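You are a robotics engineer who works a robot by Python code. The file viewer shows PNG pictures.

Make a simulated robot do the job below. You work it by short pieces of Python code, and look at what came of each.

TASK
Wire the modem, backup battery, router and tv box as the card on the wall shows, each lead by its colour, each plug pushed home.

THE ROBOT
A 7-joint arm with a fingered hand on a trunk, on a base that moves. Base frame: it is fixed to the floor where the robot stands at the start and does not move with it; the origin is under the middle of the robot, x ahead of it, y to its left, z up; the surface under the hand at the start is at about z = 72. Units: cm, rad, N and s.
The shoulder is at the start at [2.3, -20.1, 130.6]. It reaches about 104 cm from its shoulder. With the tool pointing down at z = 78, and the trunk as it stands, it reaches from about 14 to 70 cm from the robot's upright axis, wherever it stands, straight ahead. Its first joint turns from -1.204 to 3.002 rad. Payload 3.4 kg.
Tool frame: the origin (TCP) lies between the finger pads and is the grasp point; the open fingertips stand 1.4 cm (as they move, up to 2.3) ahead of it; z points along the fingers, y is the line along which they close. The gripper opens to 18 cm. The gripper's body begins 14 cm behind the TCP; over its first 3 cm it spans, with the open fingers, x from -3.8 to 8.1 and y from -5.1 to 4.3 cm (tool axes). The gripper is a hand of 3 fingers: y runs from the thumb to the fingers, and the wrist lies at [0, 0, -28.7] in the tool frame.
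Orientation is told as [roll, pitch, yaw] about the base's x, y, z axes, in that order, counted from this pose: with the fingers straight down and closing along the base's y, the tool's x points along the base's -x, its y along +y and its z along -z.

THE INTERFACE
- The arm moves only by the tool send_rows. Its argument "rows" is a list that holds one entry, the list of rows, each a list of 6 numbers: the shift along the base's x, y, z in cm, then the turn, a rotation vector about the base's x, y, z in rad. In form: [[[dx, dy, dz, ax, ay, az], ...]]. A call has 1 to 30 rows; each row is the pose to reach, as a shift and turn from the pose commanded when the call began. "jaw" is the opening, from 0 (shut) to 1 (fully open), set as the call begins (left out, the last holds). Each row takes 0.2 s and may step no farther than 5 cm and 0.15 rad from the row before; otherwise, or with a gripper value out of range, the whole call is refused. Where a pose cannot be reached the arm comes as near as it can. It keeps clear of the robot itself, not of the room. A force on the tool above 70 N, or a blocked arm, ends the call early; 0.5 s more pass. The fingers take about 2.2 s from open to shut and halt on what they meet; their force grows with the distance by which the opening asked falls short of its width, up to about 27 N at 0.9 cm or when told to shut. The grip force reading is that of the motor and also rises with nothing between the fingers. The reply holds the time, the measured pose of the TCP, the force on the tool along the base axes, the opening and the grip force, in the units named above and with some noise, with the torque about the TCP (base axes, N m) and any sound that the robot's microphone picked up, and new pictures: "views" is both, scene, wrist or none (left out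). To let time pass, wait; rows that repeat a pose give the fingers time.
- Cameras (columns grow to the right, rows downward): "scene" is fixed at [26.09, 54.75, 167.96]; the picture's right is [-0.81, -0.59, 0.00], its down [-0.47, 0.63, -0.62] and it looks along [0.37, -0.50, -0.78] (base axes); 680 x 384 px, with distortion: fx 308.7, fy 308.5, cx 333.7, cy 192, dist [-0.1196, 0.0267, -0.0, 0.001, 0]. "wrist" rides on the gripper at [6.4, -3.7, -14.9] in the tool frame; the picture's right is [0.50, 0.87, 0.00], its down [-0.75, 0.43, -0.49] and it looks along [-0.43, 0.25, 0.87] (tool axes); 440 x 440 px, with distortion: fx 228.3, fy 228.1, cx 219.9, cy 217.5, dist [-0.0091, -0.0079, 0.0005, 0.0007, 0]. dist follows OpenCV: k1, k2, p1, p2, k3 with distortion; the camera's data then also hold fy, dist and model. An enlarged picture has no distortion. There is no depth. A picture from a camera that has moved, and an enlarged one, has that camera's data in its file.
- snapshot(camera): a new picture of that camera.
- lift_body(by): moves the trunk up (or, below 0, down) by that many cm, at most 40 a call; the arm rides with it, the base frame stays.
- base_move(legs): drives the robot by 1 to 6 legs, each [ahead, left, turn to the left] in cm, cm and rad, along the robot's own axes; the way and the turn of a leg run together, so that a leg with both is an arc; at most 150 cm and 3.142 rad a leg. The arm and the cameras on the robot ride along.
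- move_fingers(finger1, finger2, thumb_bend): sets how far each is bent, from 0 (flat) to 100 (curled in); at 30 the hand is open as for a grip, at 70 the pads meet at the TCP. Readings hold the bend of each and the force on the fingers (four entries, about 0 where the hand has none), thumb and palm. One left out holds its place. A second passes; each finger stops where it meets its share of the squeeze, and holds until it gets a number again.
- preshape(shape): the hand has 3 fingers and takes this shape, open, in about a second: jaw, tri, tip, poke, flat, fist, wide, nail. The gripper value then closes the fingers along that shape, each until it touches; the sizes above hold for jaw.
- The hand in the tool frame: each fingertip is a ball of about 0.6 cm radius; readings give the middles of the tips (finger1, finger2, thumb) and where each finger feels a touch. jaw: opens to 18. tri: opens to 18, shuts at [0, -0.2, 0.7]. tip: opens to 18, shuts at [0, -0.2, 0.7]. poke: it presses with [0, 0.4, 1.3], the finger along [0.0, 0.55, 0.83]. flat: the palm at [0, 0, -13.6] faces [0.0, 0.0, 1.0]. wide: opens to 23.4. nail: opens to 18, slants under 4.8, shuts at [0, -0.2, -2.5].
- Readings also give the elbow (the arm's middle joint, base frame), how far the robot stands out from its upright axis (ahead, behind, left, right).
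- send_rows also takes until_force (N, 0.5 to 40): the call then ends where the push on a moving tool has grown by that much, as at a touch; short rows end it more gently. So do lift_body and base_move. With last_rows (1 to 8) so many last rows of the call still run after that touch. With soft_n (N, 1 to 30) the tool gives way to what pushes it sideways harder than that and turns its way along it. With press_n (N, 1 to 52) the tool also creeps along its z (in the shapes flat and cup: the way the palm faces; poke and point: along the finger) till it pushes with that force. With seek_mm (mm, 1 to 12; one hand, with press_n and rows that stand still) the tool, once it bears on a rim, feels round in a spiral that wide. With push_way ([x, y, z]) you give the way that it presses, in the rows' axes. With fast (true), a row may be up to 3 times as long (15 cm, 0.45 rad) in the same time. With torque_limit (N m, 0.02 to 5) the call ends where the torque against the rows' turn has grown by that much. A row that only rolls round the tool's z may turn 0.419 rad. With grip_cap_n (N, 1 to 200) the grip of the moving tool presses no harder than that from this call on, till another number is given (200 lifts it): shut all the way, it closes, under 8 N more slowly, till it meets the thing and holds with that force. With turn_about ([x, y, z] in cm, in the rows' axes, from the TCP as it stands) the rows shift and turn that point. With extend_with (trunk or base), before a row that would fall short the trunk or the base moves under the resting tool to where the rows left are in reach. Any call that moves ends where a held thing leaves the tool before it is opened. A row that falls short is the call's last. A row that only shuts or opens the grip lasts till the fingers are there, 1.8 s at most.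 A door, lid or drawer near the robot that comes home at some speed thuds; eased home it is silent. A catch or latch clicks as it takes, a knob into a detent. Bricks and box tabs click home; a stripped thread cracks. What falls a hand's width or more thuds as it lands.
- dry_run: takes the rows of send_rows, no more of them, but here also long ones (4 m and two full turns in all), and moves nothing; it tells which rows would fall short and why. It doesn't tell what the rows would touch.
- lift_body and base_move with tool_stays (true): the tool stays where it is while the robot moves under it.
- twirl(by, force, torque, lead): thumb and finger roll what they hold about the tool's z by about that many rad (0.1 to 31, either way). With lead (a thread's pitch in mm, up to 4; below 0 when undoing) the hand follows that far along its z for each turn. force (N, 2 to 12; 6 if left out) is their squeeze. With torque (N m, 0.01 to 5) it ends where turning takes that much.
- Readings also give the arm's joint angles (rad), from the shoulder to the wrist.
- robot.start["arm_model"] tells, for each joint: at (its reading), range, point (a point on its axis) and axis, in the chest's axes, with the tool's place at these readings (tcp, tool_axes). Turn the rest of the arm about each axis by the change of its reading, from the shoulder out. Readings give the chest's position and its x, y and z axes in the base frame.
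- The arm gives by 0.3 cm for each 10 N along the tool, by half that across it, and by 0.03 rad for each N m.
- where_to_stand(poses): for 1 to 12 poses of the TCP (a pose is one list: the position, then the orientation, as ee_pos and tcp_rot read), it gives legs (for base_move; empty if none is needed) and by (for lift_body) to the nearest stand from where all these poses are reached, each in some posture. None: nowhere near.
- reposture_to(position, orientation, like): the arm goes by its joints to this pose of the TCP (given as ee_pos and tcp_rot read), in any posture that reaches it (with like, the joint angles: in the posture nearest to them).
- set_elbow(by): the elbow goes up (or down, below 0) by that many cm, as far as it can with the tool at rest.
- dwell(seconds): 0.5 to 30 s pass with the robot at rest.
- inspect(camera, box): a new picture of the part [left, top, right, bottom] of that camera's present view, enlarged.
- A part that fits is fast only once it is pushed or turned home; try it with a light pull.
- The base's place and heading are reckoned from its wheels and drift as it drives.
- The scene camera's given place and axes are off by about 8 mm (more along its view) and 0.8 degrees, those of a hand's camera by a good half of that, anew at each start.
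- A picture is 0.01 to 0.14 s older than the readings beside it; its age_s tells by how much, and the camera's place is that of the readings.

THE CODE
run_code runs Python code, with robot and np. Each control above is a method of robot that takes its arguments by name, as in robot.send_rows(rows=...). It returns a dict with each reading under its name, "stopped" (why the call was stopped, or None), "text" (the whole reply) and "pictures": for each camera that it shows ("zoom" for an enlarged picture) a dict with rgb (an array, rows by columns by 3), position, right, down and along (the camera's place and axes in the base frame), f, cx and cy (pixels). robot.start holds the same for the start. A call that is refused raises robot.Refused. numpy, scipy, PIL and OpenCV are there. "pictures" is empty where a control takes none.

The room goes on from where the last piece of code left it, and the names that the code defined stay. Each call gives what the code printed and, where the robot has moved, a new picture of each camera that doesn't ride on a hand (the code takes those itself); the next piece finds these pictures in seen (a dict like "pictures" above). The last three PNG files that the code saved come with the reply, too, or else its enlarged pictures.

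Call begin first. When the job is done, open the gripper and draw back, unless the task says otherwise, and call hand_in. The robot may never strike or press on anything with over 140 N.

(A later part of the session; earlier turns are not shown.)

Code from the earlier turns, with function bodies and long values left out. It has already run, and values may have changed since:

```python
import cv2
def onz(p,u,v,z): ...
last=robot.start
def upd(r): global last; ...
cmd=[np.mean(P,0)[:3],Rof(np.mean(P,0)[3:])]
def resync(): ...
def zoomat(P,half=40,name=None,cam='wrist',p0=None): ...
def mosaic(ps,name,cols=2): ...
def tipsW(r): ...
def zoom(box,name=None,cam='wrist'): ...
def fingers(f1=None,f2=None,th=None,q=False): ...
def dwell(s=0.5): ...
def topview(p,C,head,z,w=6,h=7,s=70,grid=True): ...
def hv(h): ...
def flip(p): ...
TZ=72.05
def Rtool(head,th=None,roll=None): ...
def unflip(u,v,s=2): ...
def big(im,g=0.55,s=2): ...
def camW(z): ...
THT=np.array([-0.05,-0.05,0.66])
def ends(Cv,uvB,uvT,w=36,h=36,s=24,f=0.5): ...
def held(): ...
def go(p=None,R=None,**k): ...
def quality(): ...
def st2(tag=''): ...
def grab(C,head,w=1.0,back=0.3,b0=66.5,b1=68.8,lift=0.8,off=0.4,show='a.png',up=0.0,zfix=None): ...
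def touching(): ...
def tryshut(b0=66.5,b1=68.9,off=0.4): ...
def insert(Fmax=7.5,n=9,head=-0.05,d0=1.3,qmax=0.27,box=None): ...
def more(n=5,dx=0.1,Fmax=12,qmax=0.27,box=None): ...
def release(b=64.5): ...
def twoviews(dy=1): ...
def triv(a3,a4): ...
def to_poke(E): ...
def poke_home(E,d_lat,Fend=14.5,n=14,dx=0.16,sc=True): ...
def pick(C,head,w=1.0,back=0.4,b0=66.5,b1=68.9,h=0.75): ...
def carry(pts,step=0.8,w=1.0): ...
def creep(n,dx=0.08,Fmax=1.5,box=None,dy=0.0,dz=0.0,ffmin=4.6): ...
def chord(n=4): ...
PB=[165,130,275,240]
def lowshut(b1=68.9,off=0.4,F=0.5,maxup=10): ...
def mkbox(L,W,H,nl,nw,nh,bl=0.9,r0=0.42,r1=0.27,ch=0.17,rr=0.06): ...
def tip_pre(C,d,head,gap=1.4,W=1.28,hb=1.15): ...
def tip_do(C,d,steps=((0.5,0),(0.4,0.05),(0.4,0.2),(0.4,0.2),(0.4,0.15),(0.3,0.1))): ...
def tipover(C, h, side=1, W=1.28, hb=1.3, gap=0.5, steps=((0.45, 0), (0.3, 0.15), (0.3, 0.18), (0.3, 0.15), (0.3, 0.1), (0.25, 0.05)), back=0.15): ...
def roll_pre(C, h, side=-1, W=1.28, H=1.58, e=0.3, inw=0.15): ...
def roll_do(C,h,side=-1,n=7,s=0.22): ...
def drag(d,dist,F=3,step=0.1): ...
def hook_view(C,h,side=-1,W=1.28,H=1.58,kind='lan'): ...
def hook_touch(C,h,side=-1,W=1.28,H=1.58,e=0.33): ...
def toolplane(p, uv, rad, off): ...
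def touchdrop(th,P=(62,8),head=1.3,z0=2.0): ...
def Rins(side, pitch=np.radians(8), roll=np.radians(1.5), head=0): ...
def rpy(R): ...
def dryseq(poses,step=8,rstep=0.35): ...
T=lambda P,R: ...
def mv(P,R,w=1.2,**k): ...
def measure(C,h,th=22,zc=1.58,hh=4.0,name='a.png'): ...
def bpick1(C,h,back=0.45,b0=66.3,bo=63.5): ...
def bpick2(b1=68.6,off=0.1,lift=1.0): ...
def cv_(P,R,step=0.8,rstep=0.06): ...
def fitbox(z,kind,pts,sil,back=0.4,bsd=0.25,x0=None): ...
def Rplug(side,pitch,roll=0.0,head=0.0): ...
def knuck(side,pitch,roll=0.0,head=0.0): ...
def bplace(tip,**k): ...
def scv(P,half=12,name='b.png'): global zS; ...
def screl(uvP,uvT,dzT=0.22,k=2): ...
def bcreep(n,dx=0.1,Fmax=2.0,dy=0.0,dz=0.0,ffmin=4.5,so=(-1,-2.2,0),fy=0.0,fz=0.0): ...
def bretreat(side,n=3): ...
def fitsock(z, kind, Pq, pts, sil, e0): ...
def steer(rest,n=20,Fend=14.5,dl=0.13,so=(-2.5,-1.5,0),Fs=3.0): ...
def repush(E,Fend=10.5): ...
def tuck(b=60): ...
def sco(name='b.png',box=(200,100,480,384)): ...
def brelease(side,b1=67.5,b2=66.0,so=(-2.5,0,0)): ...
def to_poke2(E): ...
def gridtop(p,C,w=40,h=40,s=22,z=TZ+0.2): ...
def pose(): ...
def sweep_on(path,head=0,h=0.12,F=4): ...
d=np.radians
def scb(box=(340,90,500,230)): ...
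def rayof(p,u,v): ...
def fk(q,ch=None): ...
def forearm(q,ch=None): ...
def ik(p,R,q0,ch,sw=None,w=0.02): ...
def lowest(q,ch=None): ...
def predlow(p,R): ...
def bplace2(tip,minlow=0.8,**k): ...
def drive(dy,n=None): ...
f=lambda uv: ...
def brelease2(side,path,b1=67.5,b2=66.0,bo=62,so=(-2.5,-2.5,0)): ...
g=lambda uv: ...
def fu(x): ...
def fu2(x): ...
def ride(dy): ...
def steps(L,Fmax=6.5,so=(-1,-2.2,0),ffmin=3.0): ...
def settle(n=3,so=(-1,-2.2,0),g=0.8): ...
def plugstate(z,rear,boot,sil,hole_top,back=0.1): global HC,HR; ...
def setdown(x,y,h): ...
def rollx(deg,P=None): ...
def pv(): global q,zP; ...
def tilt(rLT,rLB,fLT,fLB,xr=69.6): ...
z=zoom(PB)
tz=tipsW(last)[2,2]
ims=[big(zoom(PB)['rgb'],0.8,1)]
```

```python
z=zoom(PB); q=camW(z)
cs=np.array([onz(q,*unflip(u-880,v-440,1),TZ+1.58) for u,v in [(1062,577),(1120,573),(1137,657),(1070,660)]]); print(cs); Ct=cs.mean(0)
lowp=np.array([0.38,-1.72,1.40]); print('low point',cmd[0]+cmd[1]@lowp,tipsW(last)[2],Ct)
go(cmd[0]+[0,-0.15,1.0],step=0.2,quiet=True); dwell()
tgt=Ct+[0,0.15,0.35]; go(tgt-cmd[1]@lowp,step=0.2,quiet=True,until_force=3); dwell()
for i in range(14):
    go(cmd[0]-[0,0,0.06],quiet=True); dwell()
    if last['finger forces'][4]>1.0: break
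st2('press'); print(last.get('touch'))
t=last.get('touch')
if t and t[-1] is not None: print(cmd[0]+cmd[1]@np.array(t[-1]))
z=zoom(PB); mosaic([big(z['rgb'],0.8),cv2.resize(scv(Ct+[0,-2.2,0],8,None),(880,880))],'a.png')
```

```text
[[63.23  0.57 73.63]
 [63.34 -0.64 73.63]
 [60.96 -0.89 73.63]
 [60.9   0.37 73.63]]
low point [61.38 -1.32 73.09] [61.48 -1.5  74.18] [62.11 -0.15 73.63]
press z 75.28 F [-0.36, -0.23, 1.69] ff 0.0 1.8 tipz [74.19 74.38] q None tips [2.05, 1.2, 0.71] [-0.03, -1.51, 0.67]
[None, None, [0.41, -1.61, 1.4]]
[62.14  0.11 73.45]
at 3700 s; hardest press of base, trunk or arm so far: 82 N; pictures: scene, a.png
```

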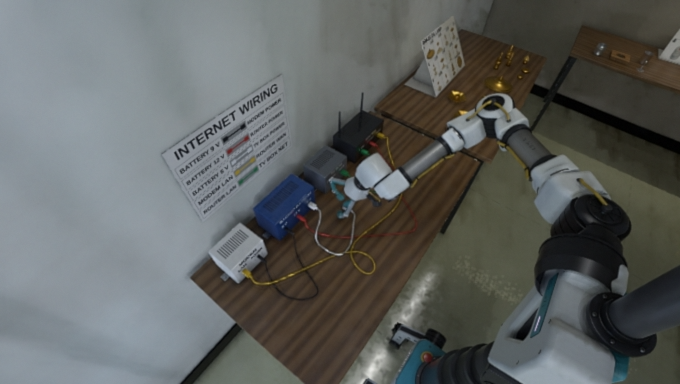

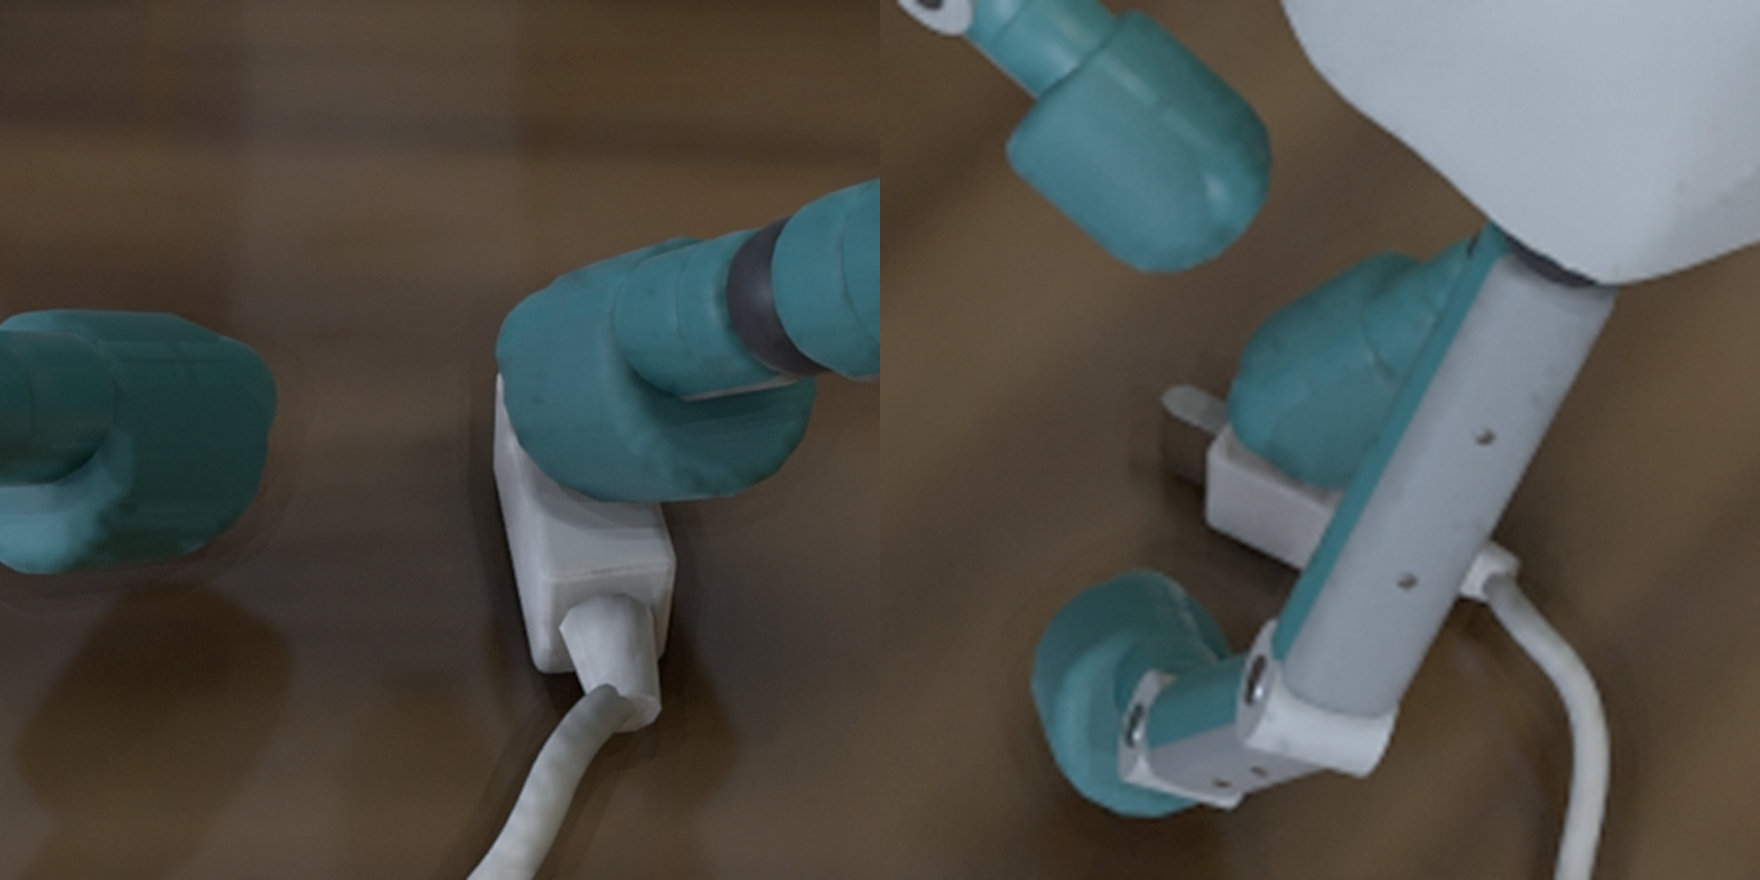

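```python
ims=[]
for i in range(8):
    f=last['finger forces'][4]
    dz=0.05 if f>2.5 else (0.02 if f>1.2 else -0.03)
    go(cmd[0]+[0,0.2,dz],step=0.1,quiet=True,until_force=5); dwell(); t=last.get('touch')
    print(last['mean force'],last['finger forces'][4],tipsW(last)[2],t and t[-1]); ims.append(big(zoom(PB)['rgb'],0.8,1))
    if last['finger forces'][4]<0.25 and i>0: break
mosaic(ims,'a.png',4)
```

```text
[-0.34, -0.14, 3.01] 2.2 [62.38  0.23 74.41] [0.44, -1.49, 1.49]
[-0.44, -0.18, 2.26] 2.5 [62.44  0.52 74.52] [0.41, -1.44, 1.44]
[0.17, 0.04, 1.44] 1.3 [62.29  0.58 74.38] [0.34, -1.5, 1.55]
[0.25, 0.02, 0.57] 0.6 [62.52  0.75 74.44] [0.5, -1.49, 1.54]
[0.06, -0.17, -0.06] 0.0 [62.38  0.84 74.37] None
at 3708 s; hardest press of base, trunk or arm so far: 82 N; pictures: scene, a.png
```

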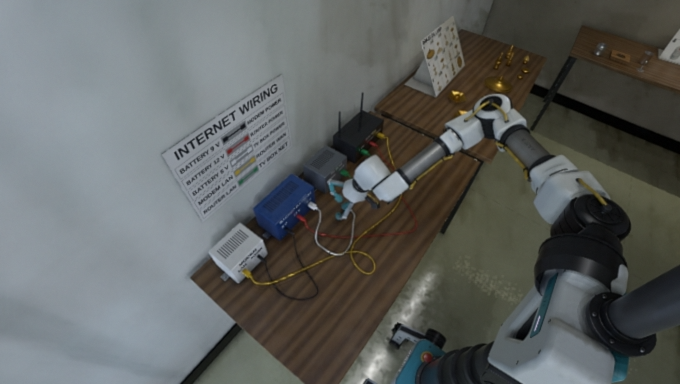

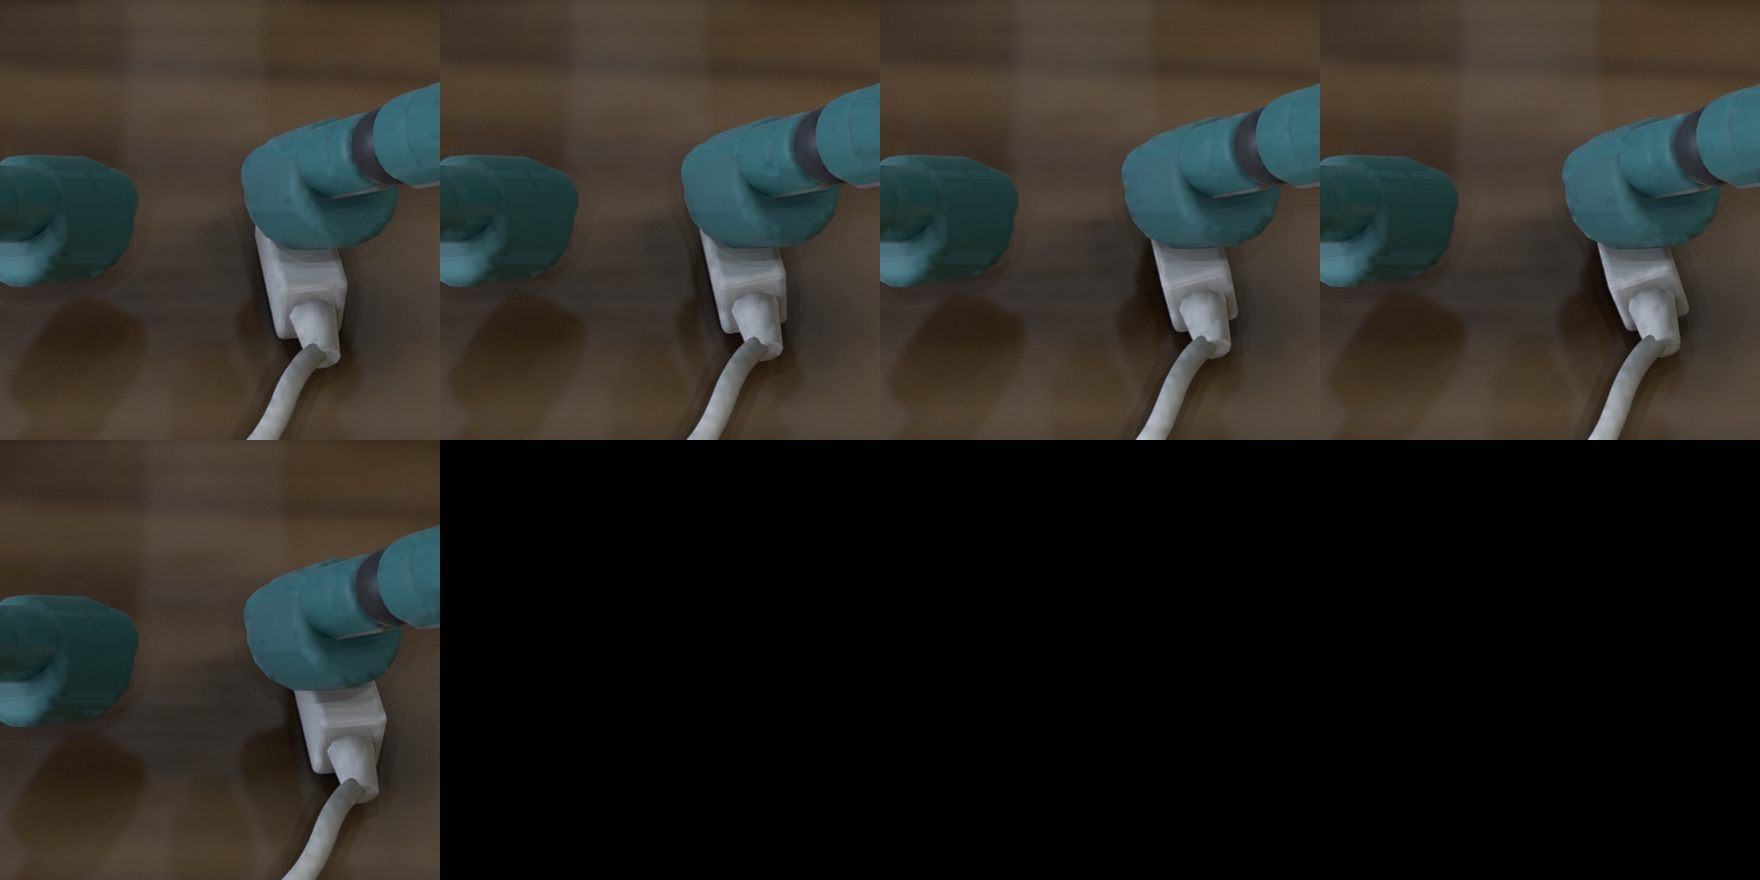

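```python
go(cmd[0]+[0,-0.35,0.1],step=0.1,quiet=True); dwell(); go(cmd[0]+[0,0.08,0],quiet=True)
for i in range(14):
    go(cmd[0]-[0,0,0.06],quiet=True); dwell()
    if last['finger forces'][4]>1.5: break
st2('press'); ims=[big(zoom(PB)['rgb'],0.8,1)]
for i in range(11):
    f=last['finger forces'][4]
    dz=float(np.clip(0.05*(f-2.6),-0.12,0.05))
    go(cmd[0]+[0,0.15,dz],step=0.1,quiet=True,until_force=5); dwell(); t=last.get('touch')
    print(last['mean force'],last['finger forces'][4],tipsW(last)[2],t and t[-1]); ims.append(big(zoom(PB)['rgb'],0.8,1))
    if last['finger forces'][4]<0.25 and i>0: break
mosaic(ims,'a.png',4)
```

```text
press z 74.62 F [0.14, 0.03, 0.16] ff 0.0 0.0 tipz [73.53 73.62] q None tips [2.05, 1.2, 0.71] [0.01, -1.41, 0.79]
[0.27, -0.04, 0.14] 0.1 [62.4   0.72 73.51] None
[0.7, -0.09, 0.38] 0.1 [62.43  0.94 73.51] None
at 3727 s; hardest press of base, trunk or arm so far: 82 N; pictures: scene, a.png
```

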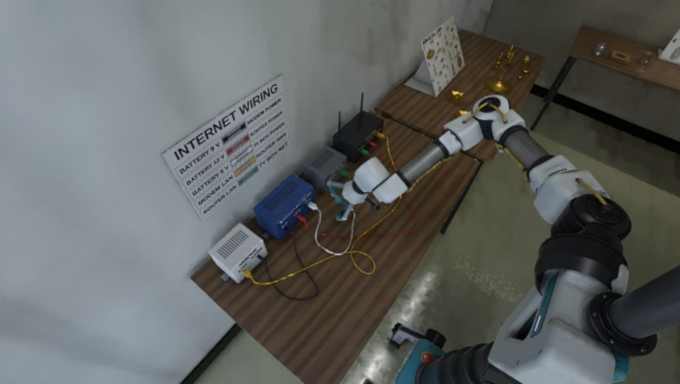

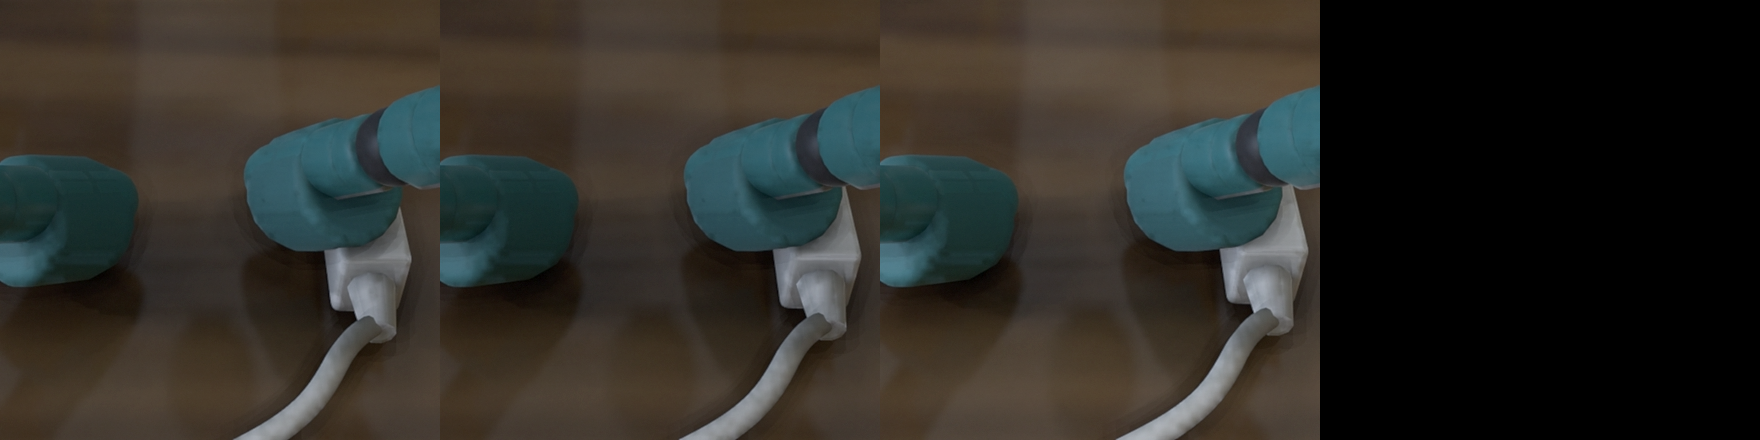

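```python
go(cmd[0]+[0,0.2,2.5],step=0.4,quiet=True); dwell(); resync(); fingers(60,None,60.1,q=True)
CF=np.array([62.0,-0.5,TZ]); zM=measure(CF,0.0,th=22,zc=1.28); scv(CF+[0,-2.2,0.6],8);
```

```text
at 3732 s; hardest press of base, trunk or arm so far: 82 N; pictures: scene, a.png, b.png
```

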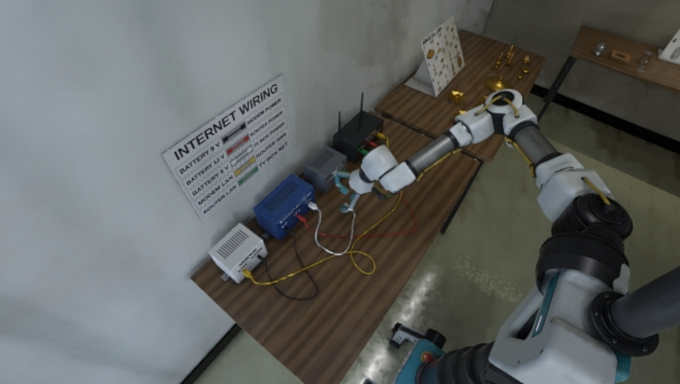

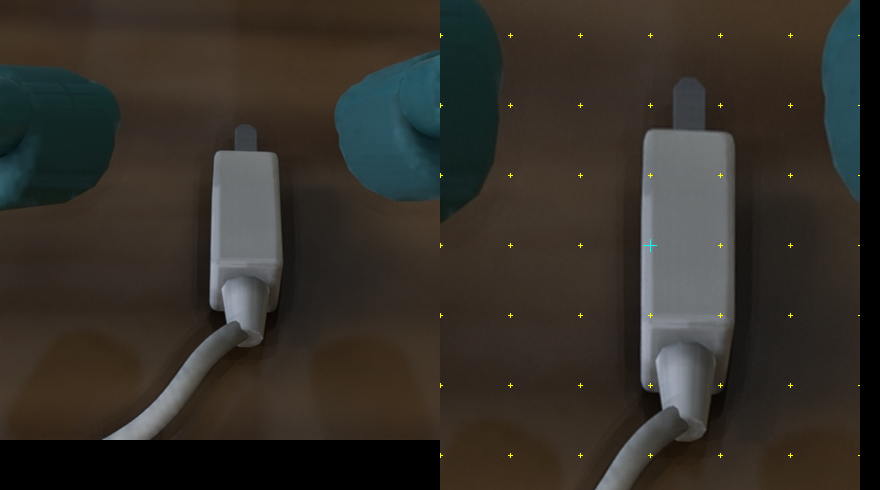

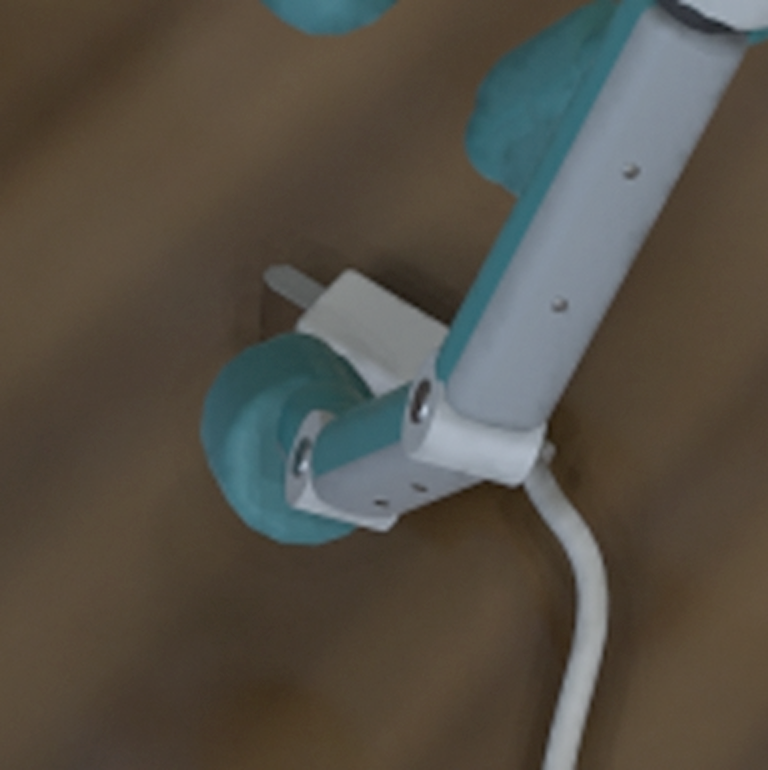

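```python
q=camW(zM); 
cs=np.array([onz(q,*unflip(u,v,1),TZ+1.58) for u,v in [(215,152),(277,153),(281,263),(212,262)]]); Ct=cs.mean(0); print(cs,Ct)
fingers(62,None,66.3,q=True); dwell(); lowp=np.array([0.41,-1.61,1.40])
tgt=Ct+[0,0.2,0.35]; go(tgt+[0,0,1]-cmd[1]@lowp,step=0.4,quiet=True,until_force=3); go(tgt-cmd[1]@lowp,step=0.2,quiet=True,until_force=3); dwell()
for i in range(12):
    go(cmd[0]-[0,0,0.06],quiet=True); dwell()
    if last['finger forces'][4]>1.5: break
st2('press'); t=last.get('touch'); ims=[big(zoom(PB)['rgb'],0.8,1)]
if t and t[-1] is not None:
    print(cmd[0]+cmd[1]@np.array(t[-1])); P0_=cmd[0].copy()
    for yy,zz in [(0.2,0.01),(0.4,0.01),(0.6,-0.02),(0.8,-0.08),(1.0,-0.17),(1.15,-0.3),(1.3,-0.45),(1.42,-0.6),(1.5,-0.75)]:
        go(P0_+[0,yy,zz],step=0.1,quiet=True,until_force=6); dwell(); t=last.get('touch')
        print(last['mean force'],last['finger forces'][4],tipsW(last)[2],t and t[-1]); ims.append(big(zoom(PB)['rgb'],0.8,1))
        if last['finger forces'][4]>6: break
mosaic(ims,'a.png',4)
```

```text
[[63.43 -0.27 73.63]
 [63.41 -1.53 73.63]
 [60.75 -1.5  73.63]
 [60.78 -0.25 73.63]] [62.09 -0.89 73.63]
press z 75.38 F [-0.34, 0.0, 1.54] ff 0.0 3.1 tipz [74.24 74.43] q None tips [2.09, 1.2, 0.74] [0.04, -1.53, 0.69]
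[62.15 -0.74 73.54]
[0.17, -0.21, 1.46] 0.1 [61.81 -0.53 74.58] None
[-0.64, -0.36, 1.81] 2.3 [62.18 -0.06 74.43] [0.47, -1.13, 1.58]
[0.1, 0.02, 0.12] 0.2 [61.74 -0.43 74.25] None
[0.17, 0.05, 0.08] 0.0 [62.09 -0.09 74.13] None
[0.12, -0.19, -0.25] 0.0 [62.11  0.15 74.16] None
[0.24, -0.16, -0.18] 0.1 [62.18  0.24 74.09] None
[-0.34, 0.19, -0.18] 0.1 [62.08  0.53 73.7 ] None
[-0.19, -0.01, -0.15] 0.0 [62.12  0.58 73.67] None
[0.06, 0.04, -0.07] 0.1 [62.14  0.71 73.62] None
at 3756 s; hardest press of base, trunk or arm so far: 82 N; pictures: scene, a.png
```

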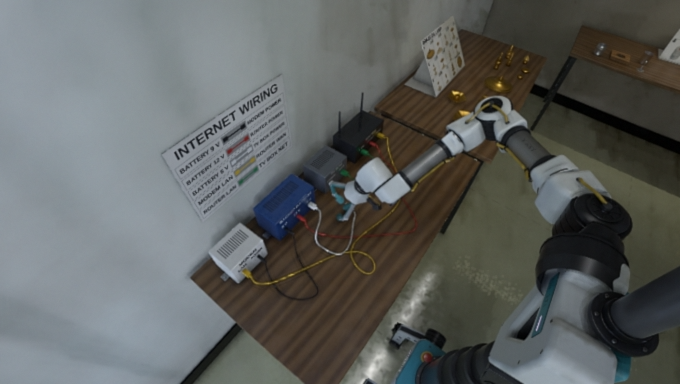

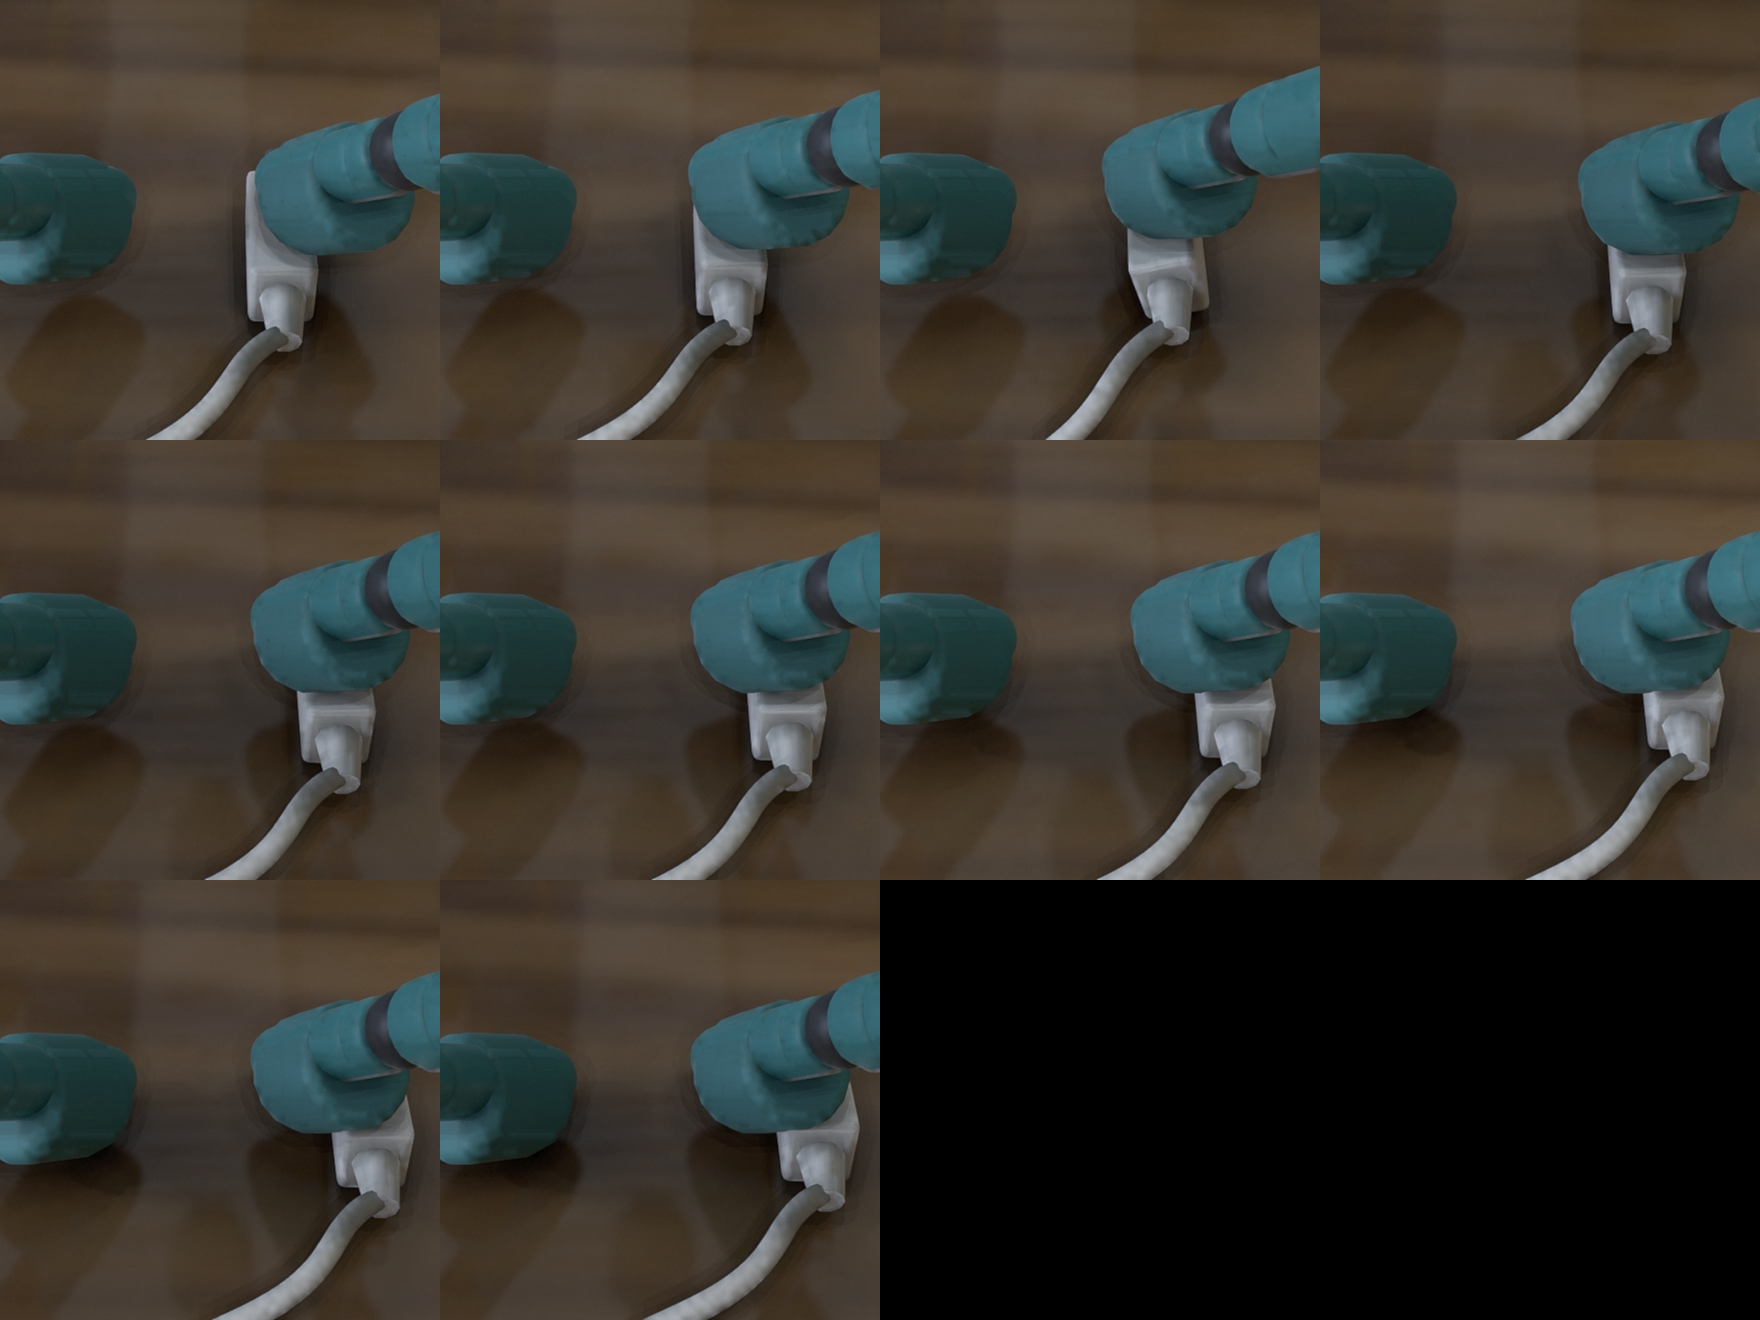

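```python
go(cmd[0]+[0,0.2,3.5],step=0.4,quiet=True); dwell(); resync()
upd(robot.preshape(shape='poke')); dwell(1.5); resync()
R=Rtool(0,d(22)); go(np.array([62.0,2.0,77.0])-R@THT,R,step=0.6,quiet=True); dwell(); resync(); dwell()
print(last['fingertips'],tipsW(last))
zM=zoomat([62,-0.9,TZ+1.58],50); mosaic([flip(zM),topview(zM,[62,-0.9],0,TZ+1.58)],'a.png')
```

```text
[[1.44, 0.78, -4.61], [-1.39, 0.73, -4.56], [-0.02, 0.0, 0.83]] [[59.23  3.3  81.56]
 [61.5   1.85 82.42]
 [62.06  1.9  76.84]]
at 3763 s; hardest press of base, trunk or arm so far: 82 N; pictures: scene, a.png
```

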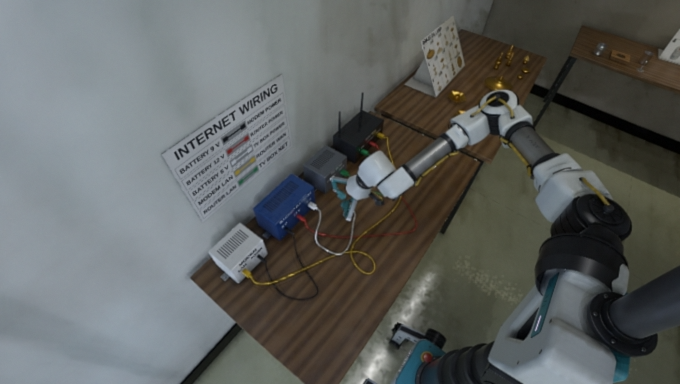

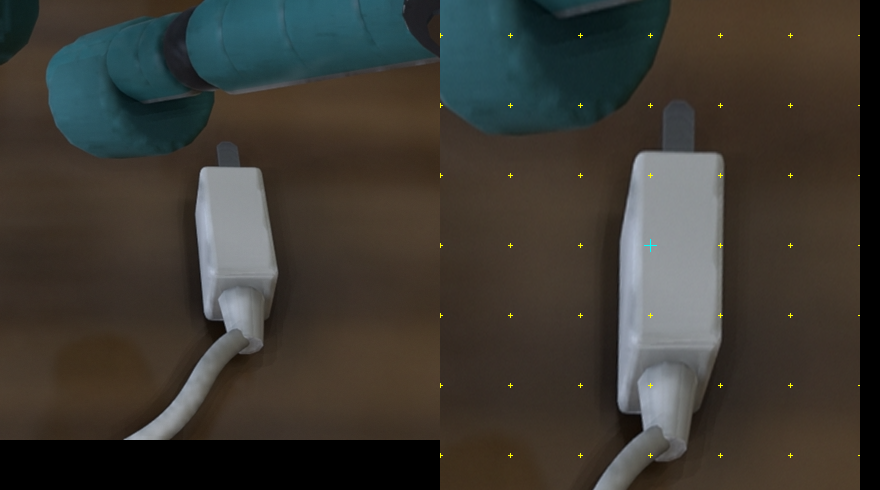

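```python
Ct=np.array([61.96,-1.3,TZ+1.58]); lowp=np.array([0.41,-0.1,1.53])
tgt=Ct+[0,0.15,0.35]; go(tgt+[0,0,1]-cmd[1]@lowp,step=0.4,quiet=True,until_force=3); go(tgt-cmd[1]@lowp,step=0.2,quiet=True,until_force=3); dwell()
for i in range(12):
    go(cmd[0]-[0,0,0.06],quiet=True); dwell()
    if last['finger forces'][4]>1.5: break
t=last.get('touch'); print(last['mean force'],last['finger forces'],t); ims=[big(zoom(PB)['rgb'],0.8,1)]
if t and t[-1] is not None:
    print(cmd[0]+cmd[1]@np.array(t[-1])); P0_=cmd[0].copy()
    for yy,zz in [(0.2,0.01),(0.4,0.01),(0.6,-0.02),(0.8,-0.08),(1.0,-0.17),(1.15,-0.3),(1.3,-0.45),(1.42,-0.6),(1.5,-0.75)]:
        go(P0_+[0,yy,zz],step=0.1,quiet=True,until_force=6); dwell(); t=last.get('touch')
        print(last['mean force'],last['finger forces'][4],tipsW(last)[2],t and t[-1]); ims.append(big(zoom(PB)['rgb'],0.8,1))
        if last['finger forces'][4]>6: break
mosaic(ims,'a.png',4)
```

```text
[-0.29, -0.72, 3.67] [0.0, 0.0, 0.0, 0.0, 3.5, 0.0] [None, None, [0.36, 0.03, 1.39]]
[62.01 -1.06 73.55]
[0.84, -0.73, 2.7] 2.8 [62.26 -0.86 74.52] [0.4, -0.1, 1.36]
[-0.11, -0.2, 3.67] 3.6 [62.09 -0.72 74.5 ] [0.43, -0.07, 1.51]
[-0.21, 0.1, 4.03] 4.0 [62.12 -0.62 74.45] [0.36, -0.07, 1.51]
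[-0.16, 0.66, 3.1] 3.5 [62.08 -0.23 74.38] [0.4, -0.01, 1.47]
[0.38, 0.94, 4.16] 4.1 [62.05  0.07 74.36] [0.29, -0.08, 1.49]
[0.51, 1.6, 4.63] 4.7 [62.11  0.1  74.29] [0.11, -0.17, 1.28]
[0.33, 1.62, 5.2] 5.2 [62.24  0.36 74.16] [0.0, -0.23, 1.24]
[0.24, 2.05, 5.68] 5.9 [62.07  0.61 74.21] [-0.13, -0.42, 1.17]
[0.17, 0.12, -0.06] 0.0 [62.07  0.45 73.39] None
at 3791 s; hardest press of base, trunk or arm so far: 82 N; pictures: scene, a.png
```

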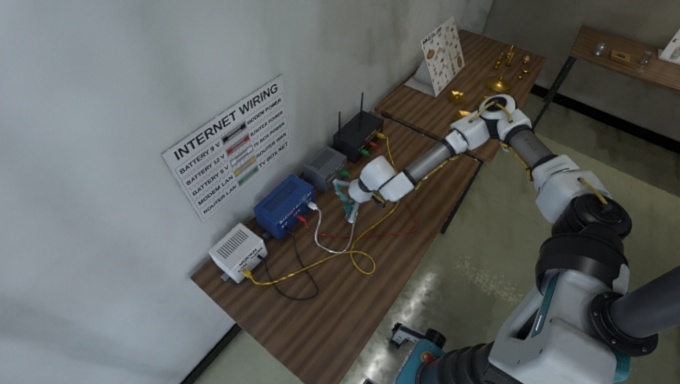

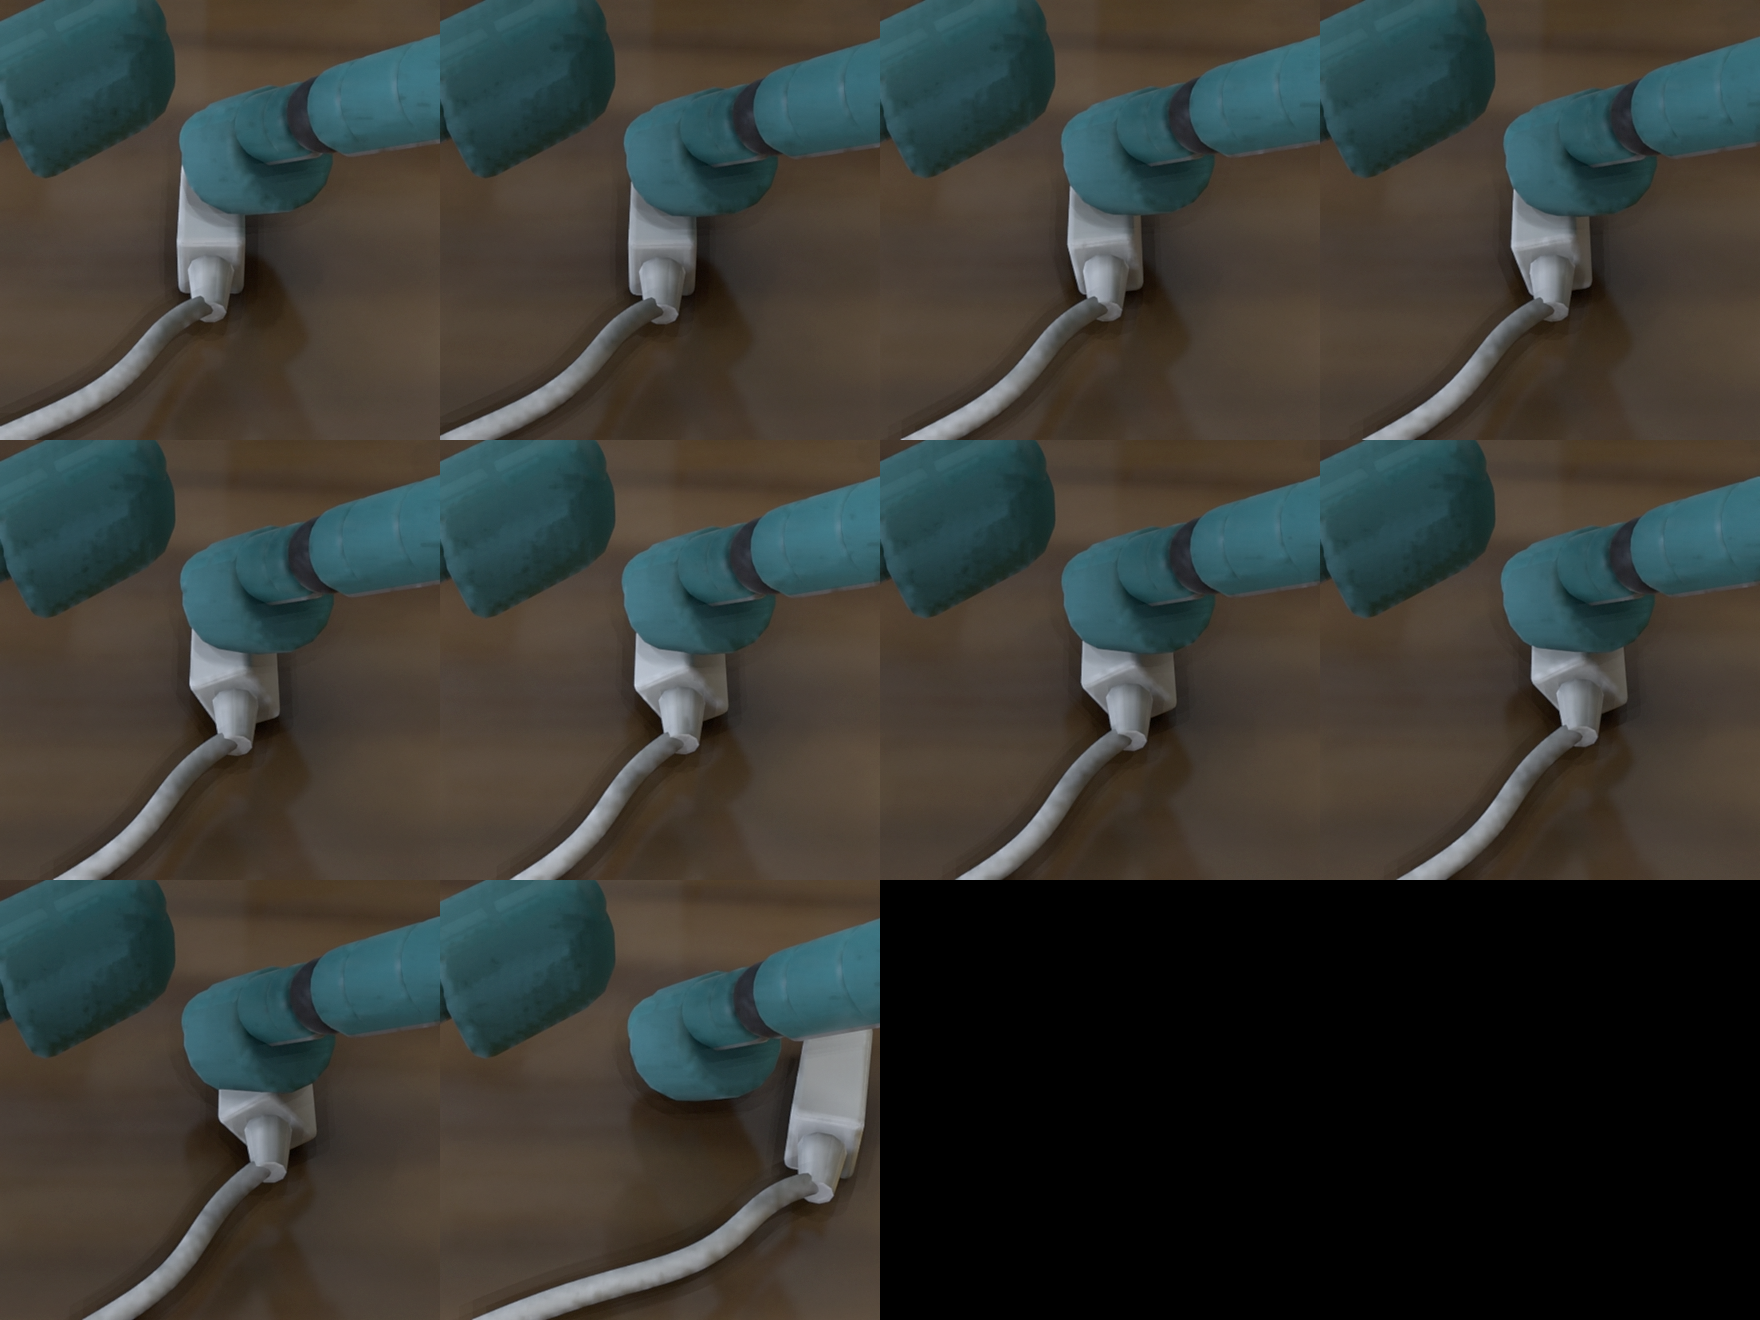

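```python
go(cmd[0]+[0,0,2.5],step=0.4,quiet=True); dwell(); resync()
go(np.array([62.0,0.0,77.0])-R@THT,R,step=0.6,quiet=True); dwell(); resync(); dwell()
zM=zoomat([62,-2.8,TZ+1.58],50); mosaic([flip(zM),topview(zM,[62,-2.8],0,TZ+1.58)],'a.png'); scv([62,-5,72.8],8);
```

```text
at 3795 s; hardest press of base, trunk or arm so far: 82 N; pictures: scene, a.png, b.png
```

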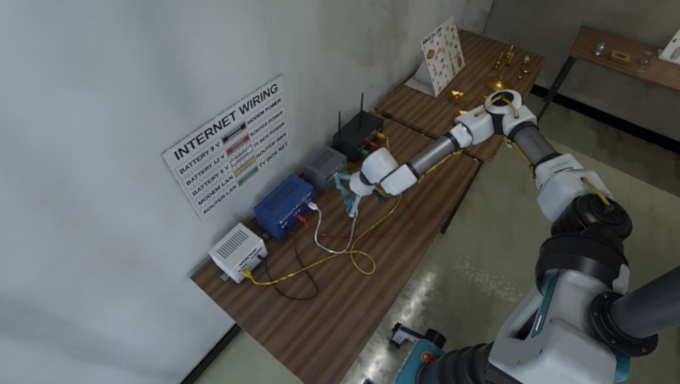

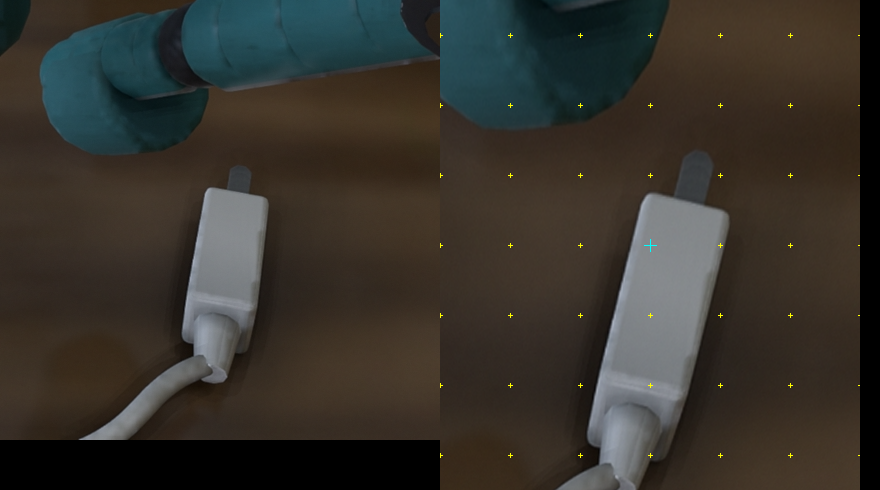

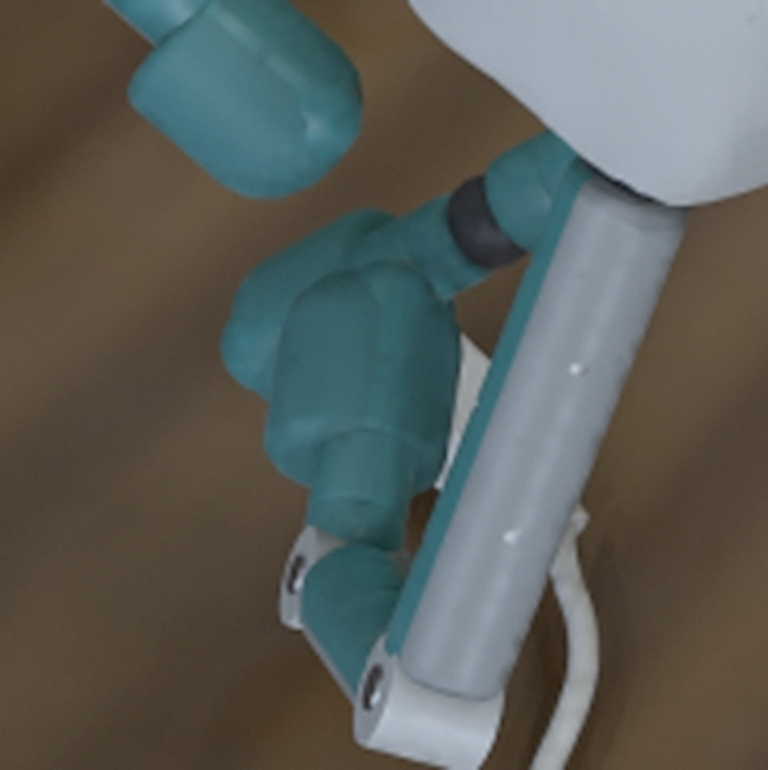

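```python
Ct=np.array([61.29,-3.03,TZ+1.58]); hh=d(-13); a,l=hv(hh); R=Rtool(hh,d(22)); lowp=np.array([0.38,-0.05,1.45])
tgt=Ct-0.2*l+[0,0,0.35]; go(tgt+[0,0,1.5]-R@lowp,R,step=0.4,quiet=True,until_force=3); dwell(); go(tgt-R@lowp,step=0.2,quiet=True,until_force=3); dwell()
for i in range(12):
    go(cmd[0]-[0,0,0.04],quiet=True); dwell()
    if last['finger forces'][4]>0.8: break
t=last.get('touch'); print(last['mean force'],last['finger forces'],t); ims=[big(zoom(PB)['rgb'],0.8,1)]
def drag(v,n=12,pn=1.8):
    r=upd(robot.send_rows(rows=[[list(map(float,np.r_[np.asarray(v)*k/n,0,0,0])) for k in range(1,n+1)]],press_n=pn,push_way=[0,0,-1])); dwell(); resync(); t=last.get('touch')
    print(r['stopped'],last['mean force'],last['finger forces'][4],tipsW(last)[2],t and t[-1])
if t and t[-1] is not None:
    print(cmd[0]+cmd[1]@np.array(t[-1]))
    for i in range(5):
        drag(-0.28*l,n=8); ims.append(big(zoom(PB)['rgb'],0.8,1))
        if tipsW(last)[2,2]<73.9: break
mosaic(ims,'a.png',3)
```

```text
[0.09, 0.01, 0.67] [0.0, 0.1, 0.0, 0.0, 2.0, 0.0] [None, None, [0.35, -0.17, 1.36]]
[61.15 -3.33 73.69]
None [0.14, 0.25, 1.88] 2.3 [61.15 -3.45 74.39] [0.41, -0.08, 1.36]
None [-0.35, 0.07, 0.94] 1.1 [61.12 -4.1  74.41] [0.43, -0.22, 1.51]
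None [0.92, -0.04, 2.67] 2.5 [61.17 -4.04 74.42] [0.41, -0.13, 1.37]
None [-0.09, -0.69, -0.44] 0.0 [61.   -4.41 74.42] None
None [0.12, 0.04, 0.15] 0.1 [61.   -4.58 73.68] None
at 3821 s; hardest press of base, trunk or arm so far: 82 N; pictures: scene, a.png
```

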